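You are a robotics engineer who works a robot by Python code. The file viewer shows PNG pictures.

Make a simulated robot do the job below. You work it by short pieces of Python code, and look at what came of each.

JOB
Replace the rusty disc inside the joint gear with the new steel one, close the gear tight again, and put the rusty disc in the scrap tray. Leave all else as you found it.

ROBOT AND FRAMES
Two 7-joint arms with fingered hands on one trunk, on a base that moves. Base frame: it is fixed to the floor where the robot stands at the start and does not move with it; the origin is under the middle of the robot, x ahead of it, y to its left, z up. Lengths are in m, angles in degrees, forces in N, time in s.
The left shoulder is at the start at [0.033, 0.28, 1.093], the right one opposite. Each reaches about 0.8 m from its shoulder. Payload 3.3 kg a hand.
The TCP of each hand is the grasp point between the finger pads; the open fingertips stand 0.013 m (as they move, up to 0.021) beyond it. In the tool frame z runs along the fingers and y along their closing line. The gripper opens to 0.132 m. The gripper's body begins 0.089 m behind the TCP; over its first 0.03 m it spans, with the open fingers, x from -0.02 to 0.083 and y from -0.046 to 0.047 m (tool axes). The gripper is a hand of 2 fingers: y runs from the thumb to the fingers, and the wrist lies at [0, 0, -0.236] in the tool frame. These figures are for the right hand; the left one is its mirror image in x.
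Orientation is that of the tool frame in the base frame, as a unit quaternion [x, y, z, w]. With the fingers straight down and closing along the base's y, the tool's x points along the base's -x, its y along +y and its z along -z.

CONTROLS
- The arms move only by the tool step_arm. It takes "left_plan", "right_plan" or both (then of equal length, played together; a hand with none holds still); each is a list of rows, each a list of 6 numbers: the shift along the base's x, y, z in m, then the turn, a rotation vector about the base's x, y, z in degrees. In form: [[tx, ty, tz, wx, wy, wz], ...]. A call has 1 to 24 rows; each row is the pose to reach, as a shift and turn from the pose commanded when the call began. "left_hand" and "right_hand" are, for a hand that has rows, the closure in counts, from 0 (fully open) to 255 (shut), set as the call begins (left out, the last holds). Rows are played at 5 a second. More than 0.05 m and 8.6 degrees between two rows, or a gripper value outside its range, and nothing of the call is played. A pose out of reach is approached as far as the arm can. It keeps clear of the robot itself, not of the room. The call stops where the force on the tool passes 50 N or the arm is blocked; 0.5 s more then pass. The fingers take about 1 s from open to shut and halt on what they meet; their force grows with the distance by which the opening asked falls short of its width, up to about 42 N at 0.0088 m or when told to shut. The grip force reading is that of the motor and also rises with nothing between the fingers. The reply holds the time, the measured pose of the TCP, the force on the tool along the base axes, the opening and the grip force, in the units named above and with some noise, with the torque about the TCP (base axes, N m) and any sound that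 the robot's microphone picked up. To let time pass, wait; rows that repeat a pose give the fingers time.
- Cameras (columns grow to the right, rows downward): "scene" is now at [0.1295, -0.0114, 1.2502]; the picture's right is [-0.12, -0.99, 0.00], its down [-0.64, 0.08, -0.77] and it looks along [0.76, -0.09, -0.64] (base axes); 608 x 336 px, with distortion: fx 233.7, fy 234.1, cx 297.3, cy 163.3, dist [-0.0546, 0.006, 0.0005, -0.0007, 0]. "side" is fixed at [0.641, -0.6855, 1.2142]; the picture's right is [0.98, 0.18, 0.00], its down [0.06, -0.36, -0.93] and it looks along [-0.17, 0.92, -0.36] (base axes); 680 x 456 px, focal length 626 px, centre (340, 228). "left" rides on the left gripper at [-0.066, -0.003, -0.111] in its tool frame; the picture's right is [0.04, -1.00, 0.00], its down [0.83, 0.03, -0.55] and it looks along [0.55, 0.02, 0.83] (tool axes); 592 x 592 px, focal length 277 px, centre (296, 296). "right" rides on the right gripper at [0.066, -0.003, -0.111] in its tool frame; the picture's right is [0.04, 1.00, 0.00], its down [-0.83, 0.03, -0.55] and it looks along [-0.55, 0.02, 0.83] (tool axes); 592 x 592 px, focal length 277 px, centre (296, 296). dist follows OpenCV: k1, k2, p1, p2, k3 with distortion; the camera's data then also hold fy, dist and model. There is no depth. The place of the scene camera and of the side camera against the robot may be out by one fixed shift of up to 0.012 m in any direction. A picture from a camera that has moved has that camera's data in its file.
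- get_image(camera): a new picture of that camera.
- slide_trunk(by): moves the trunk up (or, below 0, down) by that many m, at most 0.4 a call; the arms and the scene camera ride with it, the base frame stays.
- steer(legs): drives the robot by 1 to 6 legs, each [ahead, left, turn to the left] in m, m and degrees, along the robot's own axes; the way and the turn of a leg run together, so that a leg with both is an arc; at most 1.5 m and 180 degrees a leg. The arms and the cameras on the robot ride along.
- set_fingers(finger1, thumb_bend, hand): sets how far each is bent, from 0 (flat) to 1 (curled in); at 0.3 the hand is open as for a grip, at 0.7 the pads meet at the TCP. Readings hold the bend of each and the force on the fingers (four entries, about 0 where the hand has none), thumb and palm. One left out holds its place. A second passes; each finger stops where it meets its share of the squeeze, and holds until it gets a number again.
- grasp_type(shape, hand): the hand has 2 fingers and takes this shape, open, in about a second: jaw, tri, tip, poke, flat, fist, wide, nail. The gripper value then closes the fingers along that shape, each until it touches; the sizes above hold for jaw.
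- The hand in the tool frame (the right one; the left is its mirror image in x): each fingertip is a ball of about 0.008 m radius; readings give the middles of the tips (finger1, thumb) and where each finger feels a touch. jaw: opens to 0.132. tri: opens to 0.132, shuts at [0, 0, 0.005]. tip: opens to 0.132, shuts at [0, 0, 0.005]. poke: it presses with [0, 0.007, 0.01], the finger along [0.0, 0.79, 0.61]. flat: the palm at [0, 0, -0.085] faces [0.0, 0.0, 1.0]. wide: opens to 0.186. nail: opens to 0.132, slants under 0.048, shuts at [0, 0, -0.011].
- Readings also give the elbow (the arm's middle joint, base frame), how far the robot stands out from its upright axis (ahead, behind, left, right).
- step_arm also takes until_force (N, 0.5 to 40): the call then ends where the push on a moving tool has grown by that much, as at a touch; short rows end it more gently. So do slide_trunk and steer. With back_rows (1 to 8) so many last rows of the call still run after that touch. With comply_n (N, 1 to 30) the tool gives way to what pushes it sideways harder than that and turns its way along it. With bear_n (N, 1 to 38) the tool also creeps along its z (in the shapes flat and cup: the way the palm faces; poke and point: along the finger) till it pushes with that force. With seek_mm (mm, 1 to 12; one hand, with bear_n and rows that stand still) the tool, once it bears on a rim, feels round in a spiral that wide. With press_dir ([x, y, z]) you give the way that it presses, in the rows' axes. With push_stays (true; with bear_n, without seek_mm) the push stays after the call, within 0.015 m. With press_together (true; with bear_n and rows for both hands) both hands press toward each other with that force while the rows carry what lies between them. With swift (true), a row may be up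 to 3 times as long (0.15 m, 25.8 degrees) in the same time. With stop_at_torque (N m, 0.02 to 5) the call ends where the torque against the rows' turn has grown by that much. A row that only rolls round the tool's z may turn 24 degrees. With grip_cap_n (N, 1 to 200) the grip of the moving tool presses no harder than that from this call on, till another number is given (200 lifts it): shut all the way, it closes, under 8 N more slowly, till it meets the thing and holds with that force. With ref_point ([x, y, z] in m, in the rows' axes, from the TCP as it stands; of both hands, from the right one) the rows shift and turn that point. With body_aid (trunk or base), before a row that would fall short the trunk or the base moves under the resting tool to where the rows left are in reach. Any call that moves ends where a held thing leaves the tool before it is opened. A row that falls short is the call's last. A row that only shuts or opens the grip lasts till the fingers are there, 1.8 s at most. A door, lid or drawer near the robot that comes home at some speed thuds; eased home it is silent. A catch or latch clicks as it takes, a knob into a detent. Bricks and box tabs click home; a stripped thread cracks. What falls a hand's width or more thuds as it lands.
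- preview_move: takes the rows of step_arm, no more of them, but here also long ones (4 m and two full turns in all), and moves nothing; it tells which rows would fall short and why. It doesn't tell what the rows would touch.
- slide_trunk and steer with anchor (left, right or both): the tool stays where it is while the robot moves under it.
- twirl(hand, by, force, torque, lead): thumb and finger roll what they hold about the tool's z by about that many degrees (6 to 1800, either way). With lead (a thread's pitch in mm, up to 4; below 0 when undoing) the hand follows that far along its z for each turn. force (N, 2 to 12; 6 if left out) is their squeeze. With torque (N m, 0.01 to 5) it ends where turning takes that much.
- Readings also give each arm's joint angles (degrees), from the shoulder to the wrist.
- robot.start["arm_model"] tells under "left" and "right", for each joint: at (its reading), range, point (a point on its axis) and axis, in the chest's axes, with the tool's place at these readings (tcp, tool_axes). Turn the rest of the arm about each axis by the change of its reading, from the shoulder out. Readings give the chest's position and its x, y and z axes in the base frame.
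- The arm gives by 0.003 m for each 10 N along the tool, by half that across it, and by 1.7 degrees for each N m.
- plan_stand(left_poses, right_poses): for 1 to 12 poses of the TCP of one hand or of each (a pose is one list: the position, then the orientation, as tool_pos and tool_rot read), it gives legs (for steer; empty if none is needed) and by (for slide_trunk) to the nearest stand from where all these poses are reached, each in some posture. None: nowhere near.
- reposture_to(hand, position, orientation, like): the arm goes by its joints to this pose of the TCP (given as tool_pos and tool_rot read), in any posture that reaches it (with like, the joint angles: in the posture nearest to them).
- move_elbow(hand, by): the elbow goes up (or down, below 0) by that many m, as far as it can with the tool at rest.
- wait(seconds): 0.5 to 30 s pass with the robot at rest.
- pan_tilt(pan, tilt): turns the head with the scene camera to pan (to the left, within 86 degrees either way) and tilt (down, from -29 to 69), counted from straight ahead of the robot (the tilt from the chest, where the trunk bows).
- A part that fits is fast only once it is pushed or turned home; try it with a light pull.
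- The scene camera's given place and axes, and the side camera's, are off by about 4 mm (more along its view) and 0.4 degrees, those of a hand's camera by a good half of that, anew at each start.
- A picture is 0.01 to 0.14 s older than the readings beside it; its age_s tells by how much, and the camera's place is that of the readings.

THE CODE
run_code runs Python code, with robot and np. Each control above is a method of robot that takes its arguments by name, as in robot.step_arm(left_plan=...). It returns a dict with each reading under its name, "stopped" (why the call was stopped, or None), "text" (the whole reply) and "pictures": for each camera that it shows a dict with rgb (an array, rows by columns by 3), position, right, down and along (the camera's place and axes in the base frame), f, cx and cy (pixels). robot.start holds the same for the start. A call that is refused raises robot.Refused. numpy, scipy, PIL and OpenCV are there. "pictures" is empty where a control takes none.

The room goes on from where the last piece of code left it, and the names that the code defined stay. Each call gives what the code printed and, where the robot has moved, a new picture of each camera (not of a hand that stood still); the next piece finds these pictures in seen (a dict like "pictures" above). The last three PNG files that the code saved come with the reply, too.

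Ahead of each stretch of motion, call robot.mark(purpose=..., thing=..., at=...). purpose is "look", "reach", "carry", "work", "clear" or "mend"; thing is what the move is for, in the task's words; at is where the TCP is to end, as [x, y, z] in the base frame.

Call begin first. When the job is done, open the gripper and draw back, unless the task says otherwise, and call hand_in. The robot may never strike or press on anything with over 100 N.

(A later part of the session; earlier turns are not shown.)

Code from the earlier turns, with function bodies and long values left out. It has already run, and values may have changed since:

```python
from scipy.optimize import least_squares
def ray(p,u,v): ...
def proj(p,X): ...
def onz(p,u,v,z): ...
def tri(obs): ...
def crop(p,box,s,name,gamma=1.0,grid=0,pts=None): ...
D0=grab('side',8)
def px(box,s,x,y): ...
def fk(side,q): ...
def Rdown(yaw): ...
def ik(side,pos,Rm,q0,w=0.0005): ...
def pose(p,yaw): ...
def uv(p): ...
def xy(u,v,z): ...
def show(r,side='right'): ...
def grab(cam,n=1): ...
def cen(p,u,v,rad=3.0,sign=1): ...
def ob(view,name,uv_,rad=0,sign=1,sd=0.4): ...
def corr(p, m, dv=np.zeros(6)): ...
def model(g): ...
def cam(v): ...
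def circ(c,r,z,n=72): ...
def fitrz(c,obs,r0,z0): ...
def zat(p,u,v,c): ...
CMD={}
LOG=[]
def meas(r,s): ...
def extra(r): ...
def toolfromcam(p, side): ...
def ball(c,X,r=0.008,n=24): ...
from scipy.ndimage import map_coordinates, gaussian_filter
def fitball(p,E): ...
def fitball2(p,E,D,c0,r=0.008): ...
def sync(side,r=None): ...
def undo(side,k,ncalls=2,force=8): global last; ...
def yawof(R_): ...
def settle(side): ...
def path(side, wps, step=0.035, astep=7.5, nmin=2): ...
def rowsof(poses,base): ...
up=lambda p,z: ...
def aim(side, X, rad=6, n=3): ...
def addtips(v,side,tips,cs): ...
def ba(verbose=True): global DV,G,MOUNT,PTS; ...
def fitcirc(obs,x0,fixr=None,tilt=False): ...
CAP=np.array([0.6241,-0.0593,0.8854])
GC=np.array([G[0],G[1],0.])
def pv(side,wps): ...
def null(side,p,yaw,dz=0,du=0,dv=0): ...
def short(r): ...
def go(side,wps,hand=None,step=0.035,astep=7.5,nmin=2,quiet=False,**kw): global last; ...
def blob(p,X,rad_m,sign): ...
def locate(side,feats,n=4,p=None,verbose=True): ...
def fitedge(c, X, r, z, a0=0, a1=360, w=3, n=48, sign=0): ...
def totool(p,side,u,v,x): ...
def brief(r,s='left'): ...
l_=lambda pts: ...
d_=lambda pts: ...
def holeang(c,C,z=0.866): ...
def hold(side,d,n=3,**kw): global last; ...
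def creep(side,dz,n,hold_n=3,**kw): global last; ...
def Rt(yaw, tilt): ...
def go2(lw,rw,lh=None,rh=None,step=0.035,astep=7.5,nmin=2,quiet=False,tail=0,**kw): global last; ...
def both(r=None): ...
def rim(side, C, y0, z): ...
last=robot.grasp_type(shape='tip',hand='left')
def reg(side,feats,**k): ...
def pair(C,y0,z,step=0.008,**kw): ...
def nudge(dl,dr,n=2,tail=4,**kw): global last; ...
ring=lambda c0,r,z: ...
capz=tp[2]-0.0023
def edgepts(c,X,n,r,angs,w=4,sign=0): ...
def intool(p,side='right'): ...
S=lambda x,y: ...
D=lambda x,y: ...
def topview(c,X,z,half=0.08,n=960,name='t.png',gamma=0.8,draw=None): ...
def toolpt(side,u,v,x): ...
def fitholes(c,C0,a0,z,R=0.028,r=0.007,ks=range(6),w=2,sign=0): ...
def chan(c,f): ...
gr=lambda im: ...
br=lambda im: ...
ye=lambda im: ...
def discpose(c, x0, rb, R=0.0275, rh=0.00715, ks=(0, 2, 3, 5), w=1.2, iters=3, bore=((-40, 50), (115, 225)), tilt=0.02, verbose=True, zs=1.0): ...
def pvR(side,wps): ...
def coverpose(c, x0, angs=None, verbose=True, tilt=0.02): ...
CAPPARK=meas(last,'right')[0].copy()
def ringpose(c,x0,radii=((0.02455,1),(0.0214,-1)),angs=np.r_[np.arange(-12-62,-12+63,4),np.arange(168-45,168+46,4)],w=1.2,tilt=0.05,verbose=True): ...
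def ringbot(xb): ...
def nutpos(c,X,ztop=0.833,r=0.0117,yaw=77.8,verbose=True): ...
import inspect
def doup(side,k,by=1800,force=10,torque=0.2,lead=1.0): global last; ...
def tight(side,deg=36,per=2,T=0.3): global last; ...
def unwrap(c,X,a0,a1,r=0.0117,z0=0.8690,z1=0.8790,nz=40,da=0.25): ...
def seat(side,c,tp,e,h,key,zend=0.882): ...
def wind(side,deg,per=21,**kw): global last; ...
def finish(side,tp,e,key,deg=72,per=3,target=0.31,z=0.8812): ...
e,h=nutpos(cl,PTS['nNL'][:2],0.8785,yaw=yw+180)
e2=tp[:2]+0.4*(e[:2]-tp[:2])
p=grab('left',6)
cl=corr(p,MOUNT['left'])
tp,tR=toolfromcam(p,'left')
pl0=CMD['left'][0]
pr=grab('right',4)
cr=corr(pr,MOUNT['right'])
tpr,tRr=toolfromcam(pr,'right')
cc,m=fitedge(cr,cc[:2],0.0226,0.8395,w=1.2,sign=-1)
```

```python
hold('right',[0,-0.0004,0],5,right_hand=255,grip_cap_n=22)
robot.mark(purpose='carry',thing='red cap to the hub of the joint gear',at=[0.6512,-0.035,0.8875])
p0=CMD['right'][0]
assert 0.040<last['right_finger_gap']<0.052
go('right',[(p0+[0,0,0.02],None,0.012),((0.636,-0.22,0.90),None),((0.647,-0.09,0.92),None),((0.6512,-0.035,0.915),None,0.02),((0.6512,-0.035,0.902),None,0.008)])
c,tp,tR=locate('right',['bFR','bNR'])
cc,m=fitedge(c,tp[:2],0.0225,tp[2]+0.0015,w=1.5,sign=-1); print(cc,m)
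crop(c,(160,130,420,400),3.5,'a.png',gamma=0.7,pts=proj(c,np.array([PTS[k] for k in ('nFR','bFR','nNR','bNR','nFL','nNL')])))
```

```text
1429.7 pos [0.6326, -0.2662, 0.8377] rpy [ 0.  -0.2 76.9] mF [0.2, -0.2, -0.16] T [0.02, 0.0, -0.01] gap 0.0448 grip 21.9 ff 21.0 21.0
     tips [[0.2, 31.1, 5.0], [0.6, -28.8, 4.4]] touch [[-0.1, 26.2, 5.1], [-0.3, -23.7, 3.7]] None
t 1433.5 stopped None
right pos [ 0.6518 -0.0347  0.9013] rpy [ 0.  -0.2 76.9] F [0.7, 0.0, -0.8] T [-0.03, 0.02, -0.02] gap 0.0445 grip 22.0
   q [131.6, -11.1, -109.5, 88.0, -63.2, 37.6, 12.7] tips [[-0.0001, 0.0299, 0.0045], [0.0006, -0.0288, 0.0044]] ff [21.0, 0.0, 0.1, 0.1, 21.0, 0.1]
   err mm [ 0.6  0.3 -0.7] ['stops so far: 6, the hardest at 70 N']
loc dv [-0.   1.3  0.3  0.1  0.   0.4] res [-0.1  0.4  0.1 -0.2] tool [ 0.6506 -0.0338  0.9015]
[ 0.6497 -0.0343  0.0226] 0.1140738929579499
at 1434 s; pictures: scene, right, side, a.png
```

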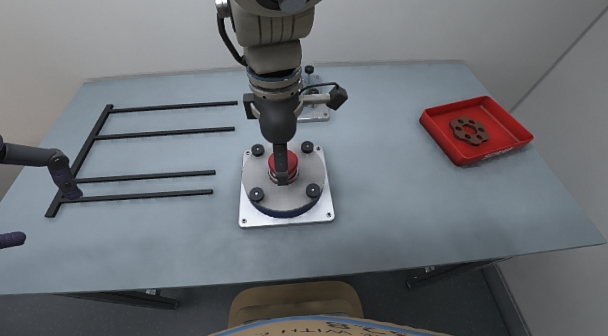

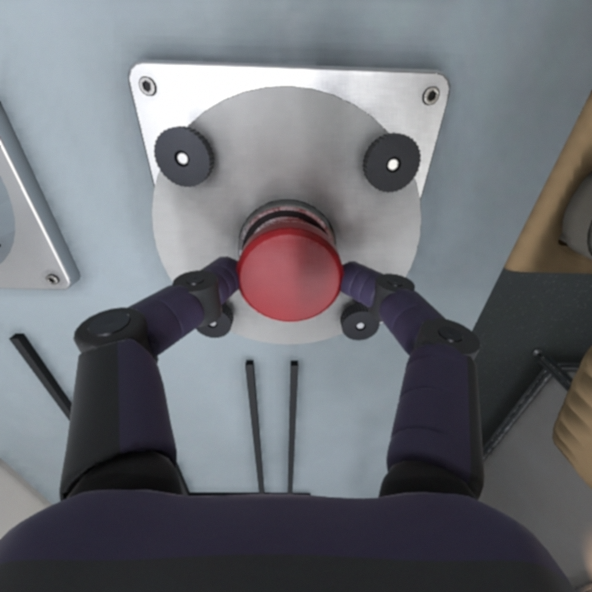

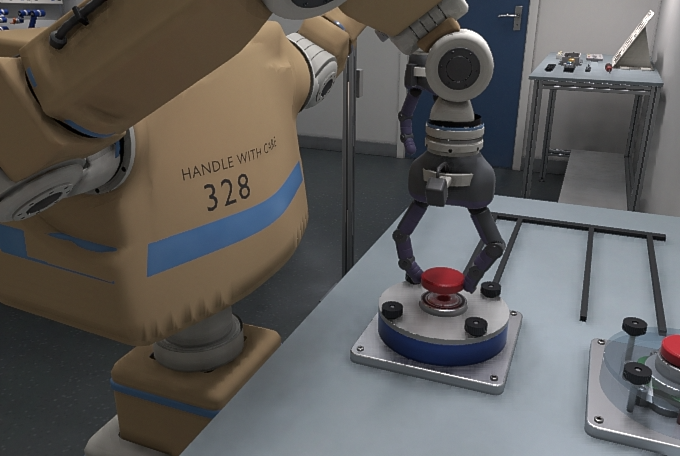

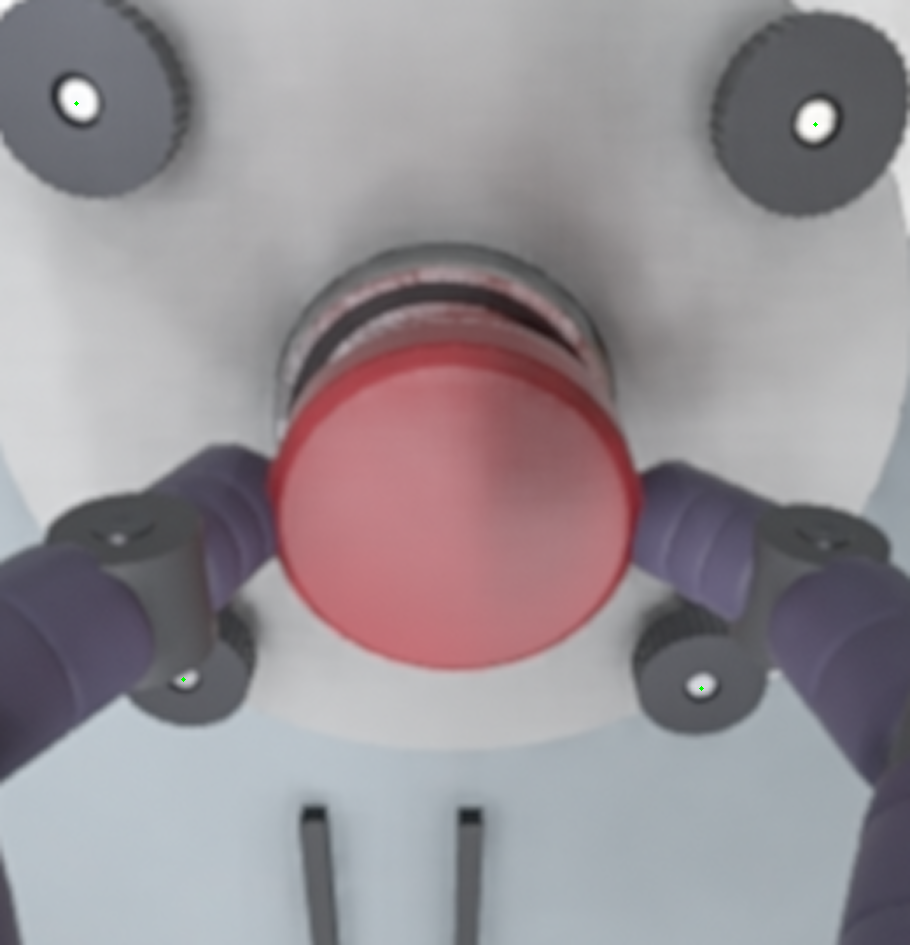

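```python
c,tp,tR=locate('right',['bFR','bNR','nFR','nNR'],n=6)
cc,m=fitedge(c,tp[:2],0.0225,tp[2]+0.0015,w=1.5,sign=-1); print(cc,m)
x=ringpose(c,[0.6512,-0.035,0.875],radii=((0.02455,1),),angs=np.arange(257.8-50,257.8+51,3),tilt=0.001)
cs=corr(grab('side',4),MOUNT['side'],DV['D0'])
crop(cs,(400,250,490,330),9,'a.png',gamma=0.7)
```

```text
loc dv [0.1 1.6 0.7 0.  0.1 0.3] res [ 0.3 -0.   0.1 -0.7 -0.4  0.4  0.   0.3] tool [ 0.6507 -0.0336  0.9019]
[ 0.6498 -0.0341  0.0226] 0.12883226688161636
ring [651.9  -34.12 874.83] tilt [ 0. -0.] n 34 mad 0.06
at 1434 s; pictures: a.png
```

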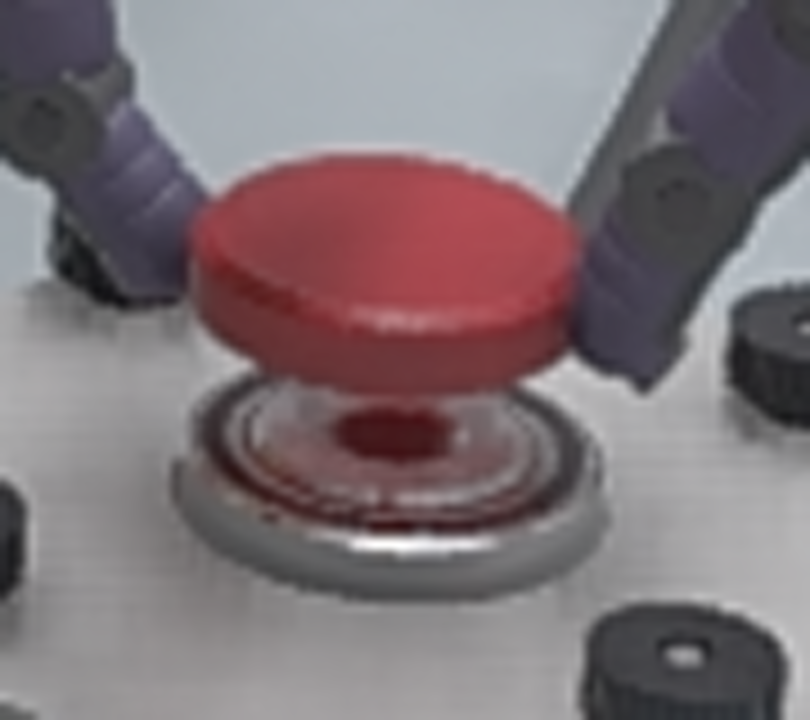

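```python
d=np.array([0.6516,-0.0343])-cc[:2]
CMD['right']=(tp,CMD['right'][1]); x,y=tp[:2]+d
go('right',[((x,y,tp[2]-0.003),None,0.002),((x,y,0.885),None,0.002)],until_force=5)
c,tp,tR=locate('right',['bFR','bNR','nFR','nNR'])
cc,m=fitedge(c,tp[:2],0.0225,tp[2]+0.0015,w=1.5,sign=-1); print(cc,m)
cs=corr(grab('side',4),MOUNT['side'],DV['D0'])
crop(cs,(400,250,490,330),9,'a.png',gamma=0.7)
```

```text
t 1436.0 stopped None
right pos [ 0.6548 -0.0353  0.8862] rpy [ 0.  -0.2 76.9] F [0.4, 0.9, 2.7] T [0.02, 0.03, 0.06] gap 0.0446 grip 22.1
   q [129.4, -11.3, -110.5, 88.2, -62.4, 35.3, 12.9] tips [[-0.0001, 0.0299, 0.0045], [0.0006, -0.0288, 0.0044]] ff [21.5, 0.0, 0.0, 0.0, 21.4, 0.1]
   err mm [ 2.3 -1.5  1.2] ['stops so far: 6, the hardest at 70 N']
loc dv [-0.1  1.6 -0.  -0.   0.1  0.3] res [ 0.4 -0.1 -0.2 -0.7 -0.2  0.4  0.1  0.2] tool [ 0.6535 -0.0346  0.886 ]
[ 0.6525 -0.0348  0.0226] 0.16079366710247678
at 1436 s; pictures: scene, right, side, a.png
```

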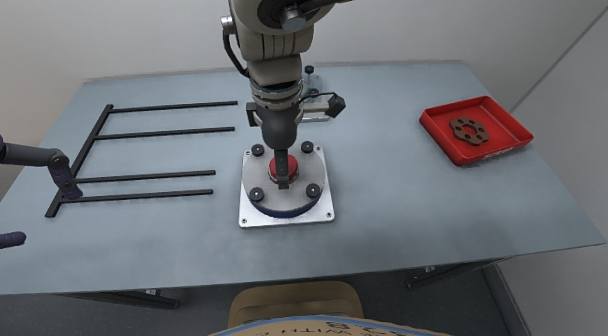

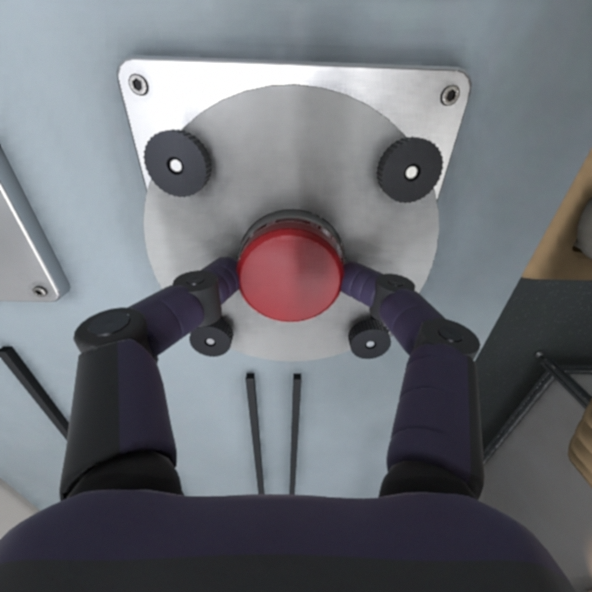

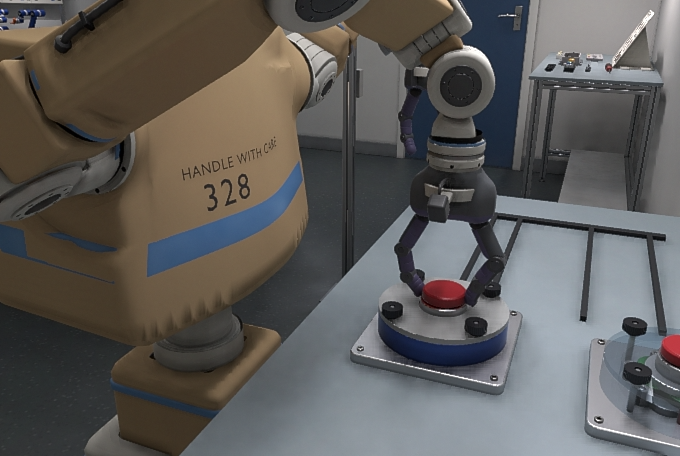

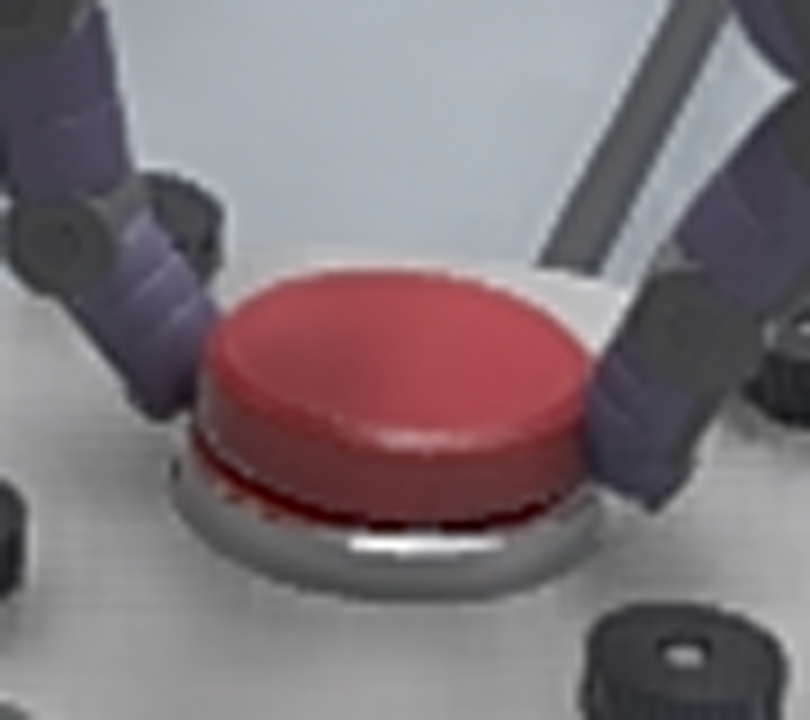

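```python
robot.mark(purpose='work',thing='red cap of the joint gear',at=[0.652,-0.0345,0.885])
hold('right',[-0.0005,0.0002,0],8,bear_n=15); print(extra(last))
c,tp,tR=locate('right',['bFR','bNR','nFR','nNR'])
cc,m=fitedge(c,tp[:2],0.0225,tp[2]+0.0015,w=1.5,sign=-1); print(cc,m)
cs=corr(grab('side',4),MOUNT['side'],DV['D0'])
crop(cs,(400,250,490,330),9,'a.png',gamma=0.7)
crop(D0,(400,250,490,330),9,'b.png',gamma=0.7)
for r in LOG:
    if 447<r['t']<490: print(r['t'],r['left_tool_pos'],r['right_tool_pos'],r['right_wrist_force'],r['left_wrist_force'],[l for l in extra(r) if 'heard' in l])
```

```text
1437.8 pos [0.654, -0.0358, 0.8812] rpy [-0.1 -0.3 76.8] mF [-0.02, 1.47, 12.35] T [0.05, 0.06, 0.0] gap 0.0449 grip 21.9 ff 23.8 22.8
     tips [[-0.5, 31.0, 4.2], [0.6, -28.8, 4.4]] touch [[-0.6, 26.4, 5.0], [0.2, -23.6, 4.0]] None
["right joints allow a turn about the tool's z of: [160.0, -40.0]", 'heard: snap', 'stops so far: 6, the hardest at 70 N']
loc dv [ 0.6  0.3 -0.7  0.  -0.   0.1] res [ 0.7 -0.1 -0.5 -0.3 -0.2  0.1  0.1  0.2] tool [ 0.6532 -0.0343  0.8834]
[ 0.6524 -0.0336  0.0228] 0.10333316085025038
447.9 [0.6147, 0.0235, 0.8911] [0.6037, -0.2337, 0.9708] [-0.1, 0.6, 0.3] [0.0, 0.0, 0.1] []
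449.2 [0.6151, 0.024, 0.8802] [0.6037, -0.2337, 0.9708] [1.0, 0.6, 0.9] [0.0, 0.3, 0.4] []
at 1438 s; pictures: scene, side, a.png, b.png
```

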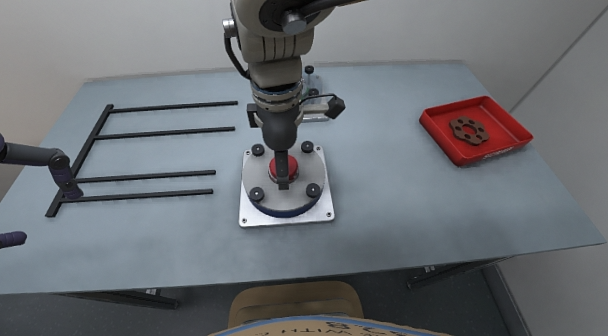

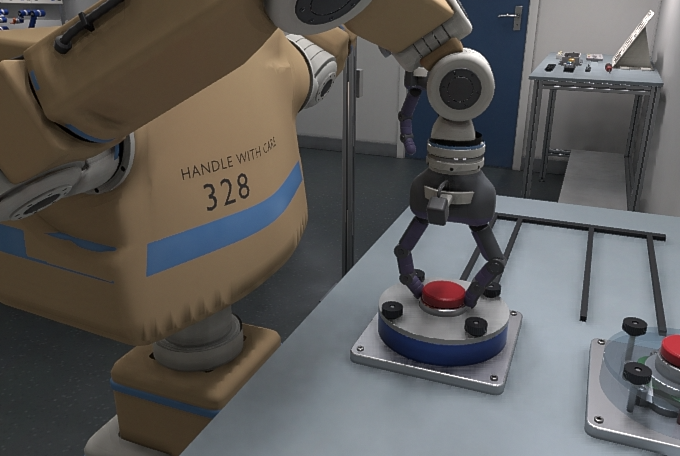

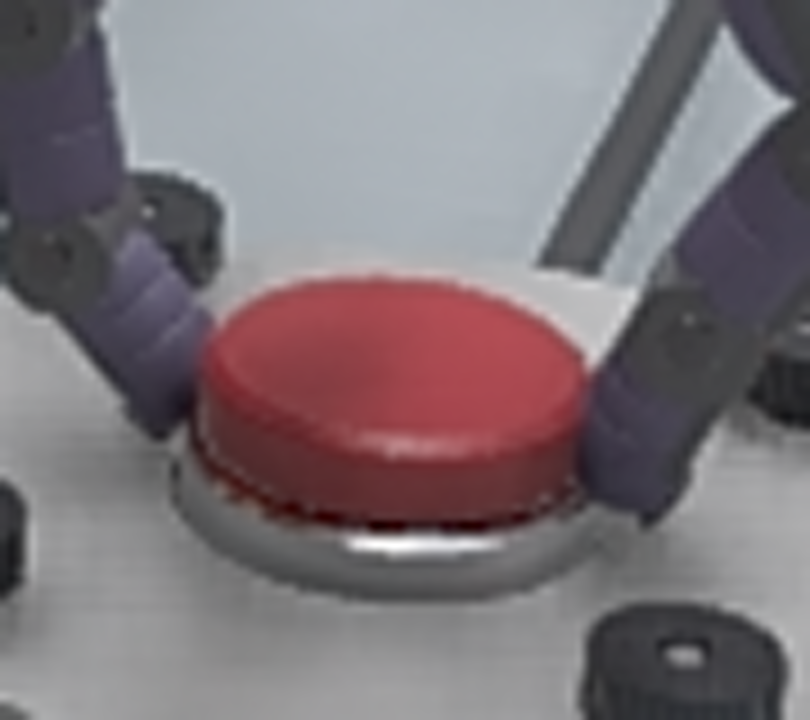

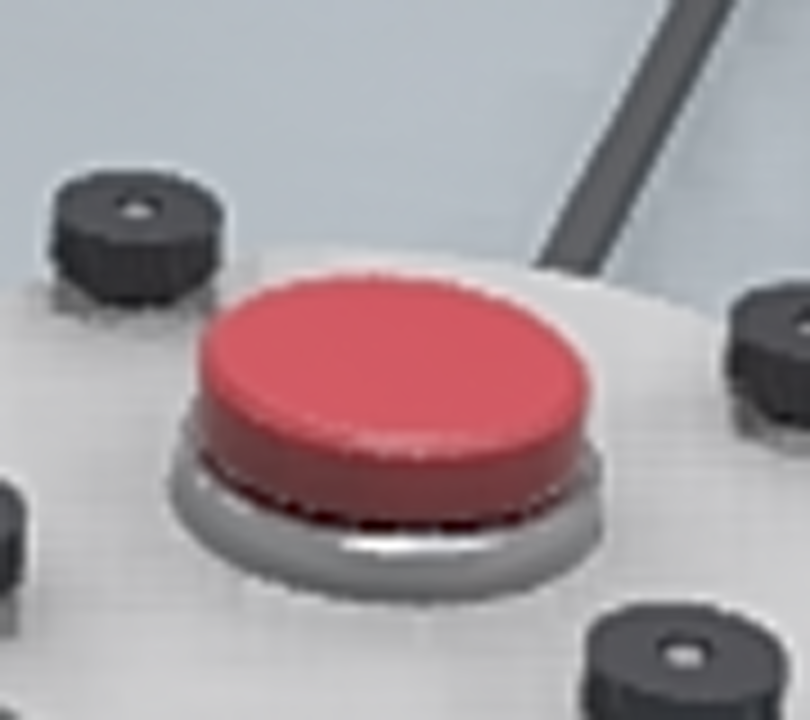

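```python
F=last['right_wrist_force']; print(F)
dz=max(F[2],0)*0.00033+0.0008
hold('right',[0,0,dz],4); print(extra(last))
```

```text
[-0.4, 2.2, 14.5]
1438.7 pos [0.6535, -0.0346, 0.8856] rpy [ 0.1 -0.2 76.9] mF [-0.03, 2.55, 3.24] T [0.03, 0.01, -0.01] gap 0.0451 grip 22.0 ff 22.4 22.3
     tips [[-0.2, 30.0, 4.8], [0.6, -28.8, 4.4]] touch [[-0.3, 26.2, 4.9], [0.0, -23.3, 4.4]] None
["right joints allow a turn about the tool's z of: [160.0, -60.0]", 'stops so far: 6, the hardest at 70 N']
at 1439 s; pictures: scene, side
```

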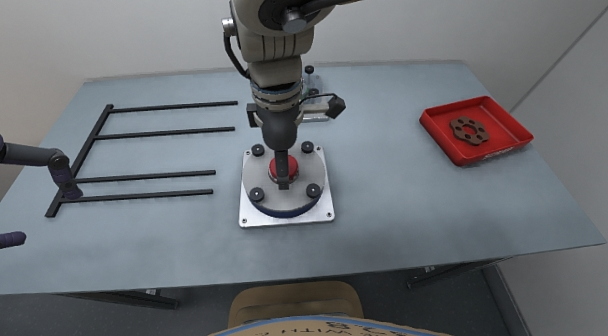

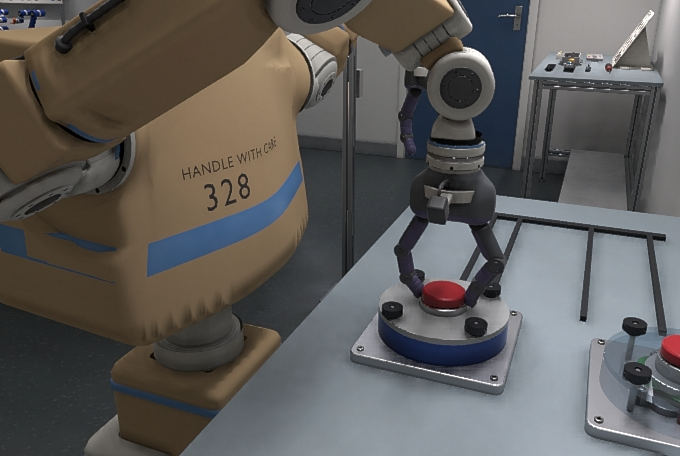

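```python
F=last['right_wrist_force']; print(F)
dz=(max(min(F[2],3.2),0)+2.5)*0.0004
hold('right',[0,0.0002,dz],4); print(dz,last['right_wrist_force'],extra(last))
```

```text
[0.7, 1.8, 3.2]
1439.6 pos [0.6534, -0.0345, 0.8861] rpy [ 0.  -0.2 76.9] mF [0.31, 1.52, -1.87] T [0.0, 0.06, 0.03] gap 0.0451 grip 22.0 ff 21.9 21.5
     tips [[-0.2, 30.0, 4.8], [0.6, -28.8, 4.4]] touch [[-0.1, 26.8, 4.8], [0.1, -23.9, 4.4]] None
0.0022800000000000003 [0.2, 1.1, -2.2] ["right joints allow a turn about the tool's z of: [160.0, -60.0]", 'stops so far: 6, the hardest at 70 N']
at 1440 s; pictures: scene, side
```

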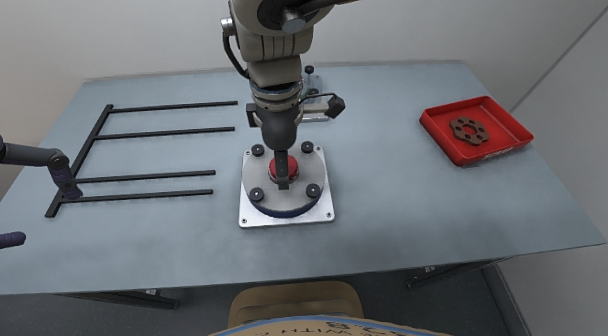

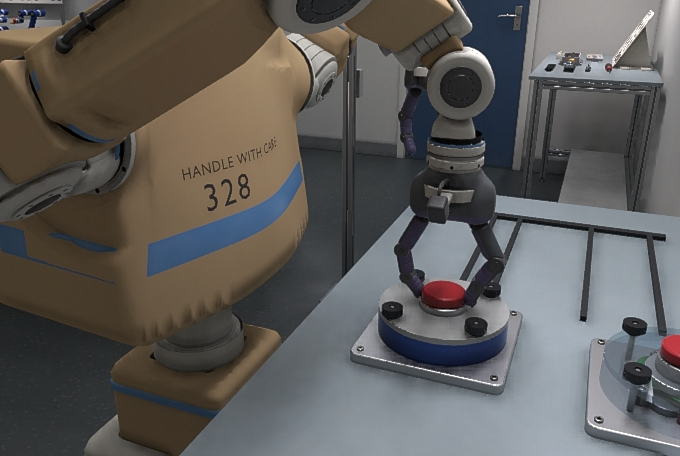

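```python
robot.mark(purpose='clear',thing='joint gear',at=[0.58,-0.24,0.98])
p0=CMD['right'][0]
go('right',[(p0+[0,0,-0.0005],None,0.0005),(p0+[0,0,0.045],None,0.02)],hand=120,quiet=True); print(extra(last))
pl0=CMD['left'][0]
go2([(pl0,None)],[((0.63,-0.11,0.965),Rdown(68)),((0.56,-0.26,0.985),Rdown(45))],lh=0,rh=0); print(extra(last))
ps=grab('side',6); pc=grab('scene',6)
crop(ps,(330,250,680,456),3,'a.png',gamma=0.8); crop(D0,(330,250,680,456),3,'b.png',gamma=0.8)
crop(pc,(30,50,560,260),2.2,'c.png',gamma=0.8)
```

```text
["right joints allow a turn about the tool's z of: [170.0, -170.0]", 'stops so far: 6, the hardest at 70 N']
1444.2 left uv [0.5384 0.3947 0.9697] Fuv [ 0.2 -0.4 -0.2] T [-0.04, -0.01, 0.02] gap 0.1312 ff 0.0 0.0 touch [] None
1444.2 right uv [ 0.6018 -0.136   0.9771] Fuv [0.2 0.4 0.4] T [0.0, 0.0, 0.02] gap 0.1316 ff 0.0 0.1 touch [] None
["left joints allow a turn about the tool's z of: [130.0, -210.0]", "right joints allow a turn about the tool's z of: [140.0, -200.0]", 'stops so far: 6, the hardest at 70 N']
at 1444 s; pictures: scene, right, left, side, a.png, b.png, c.png
```

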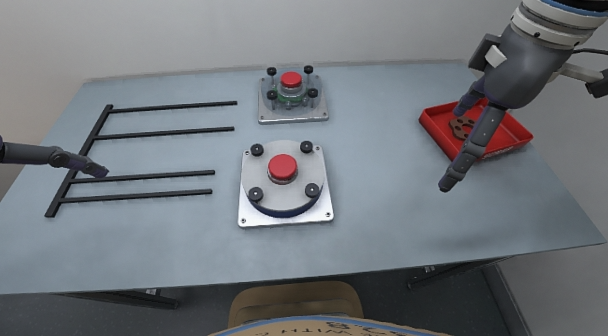

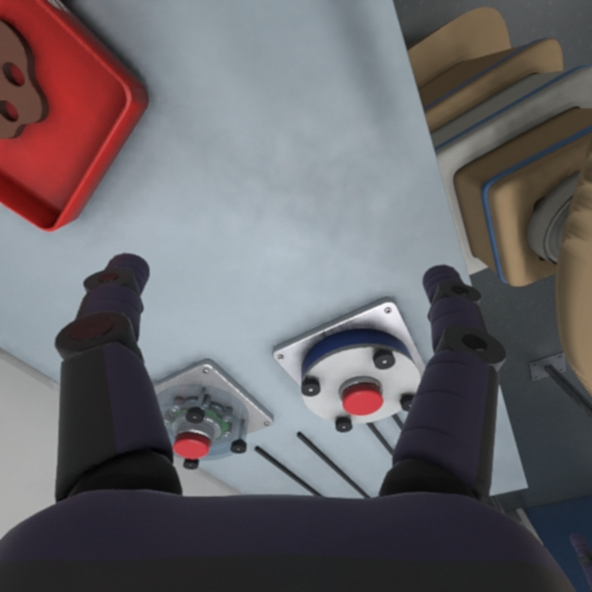

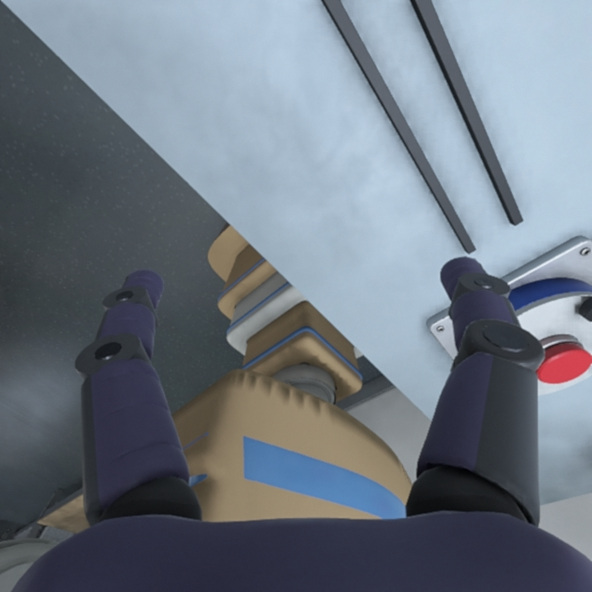

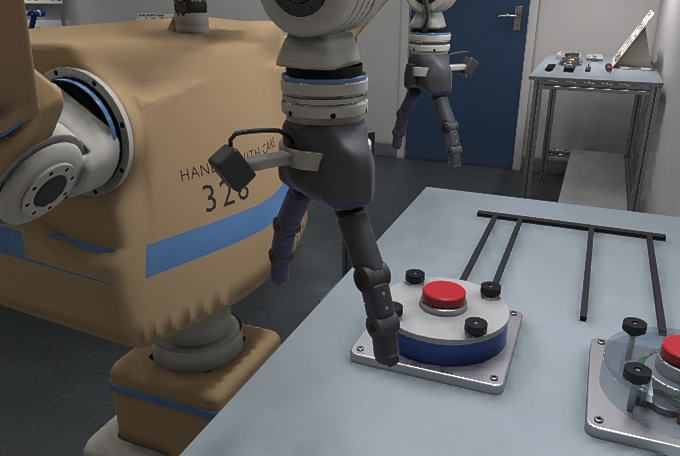

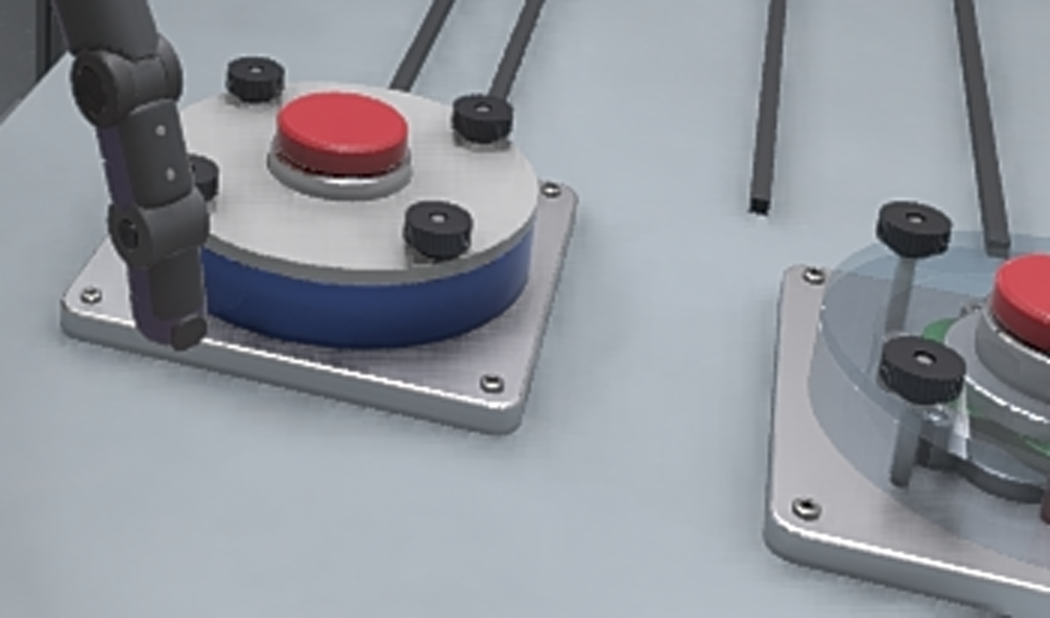

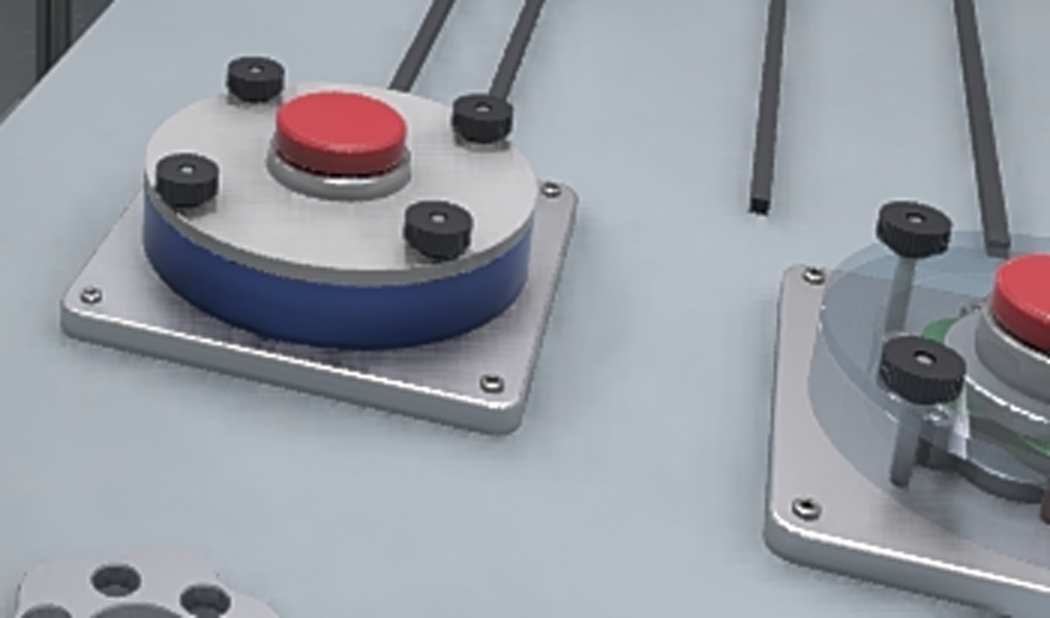

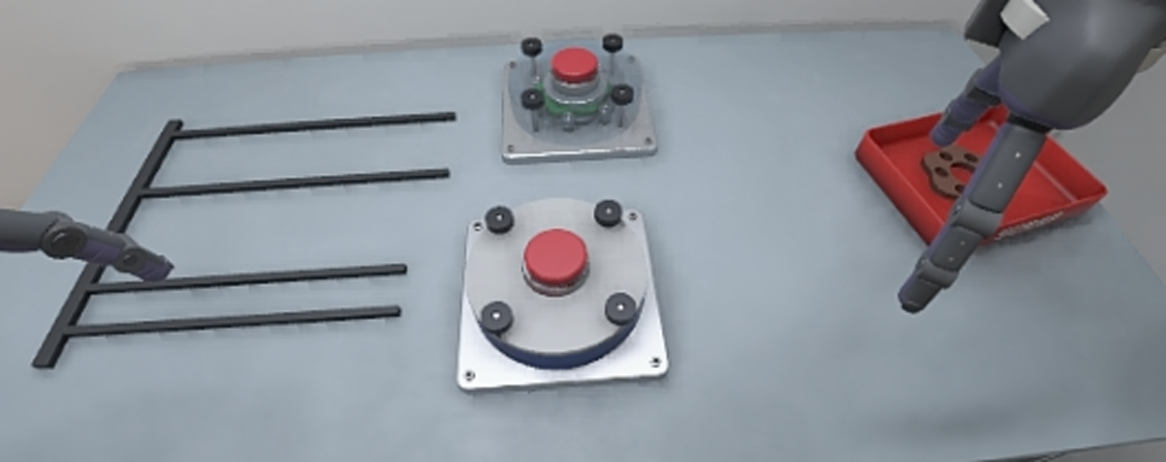

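```python
def shift(A,B,box):
    ga=gaussian_filter(np.asarray(A['rgb'],float).mean(2),0.7); gb=gaussian_filter(np.asarray(B['rgb'],float).mean(2),0.7)
    yy,xx=np.mgrid[box[1]:box[3],box[0]:box[2]]
    f=lambda x:(x[2]*map_coordinates(gb,[yy+x[1],xx+x[0]],order=3)+x[3]-ga[yy,xx]).ravel()
    return np.round(least_squares(f,[0,0,1,0],loss='soft_l1',f_scale=4).x[:2],2)
for k,b in dict(NL=(403,266,427,278),FL=(479,278,503,291),FR=(462,314,490,329),cap=(420,278,468,300),cover=(420,333,490,348),base=(486,371,502,385),model=(620,314,650,335)).items():
    print(k,shift(D0,ps,b))
print([ (r['t'],l) for r in LOG for l in extra(r) if 'heard' in l])
```

```text
NL [-0.04  0.03]
FL [-0.03  0.06]
FR [0.   0.04]
cap [0.34 0.04]
cover [-0.   -0.15]
base [ 0.01 -0.  ]
model [-0.  0.]
[(446.4, 'heard: pop'), (701.7, 'heard: snap'), (867.0, 'heard: pop'), (1437.8, 'heard: snap')]
at 1444 s; pictures: none, as the robot has not moved
```

Request:
hand_in()

```text
Handed in.
```

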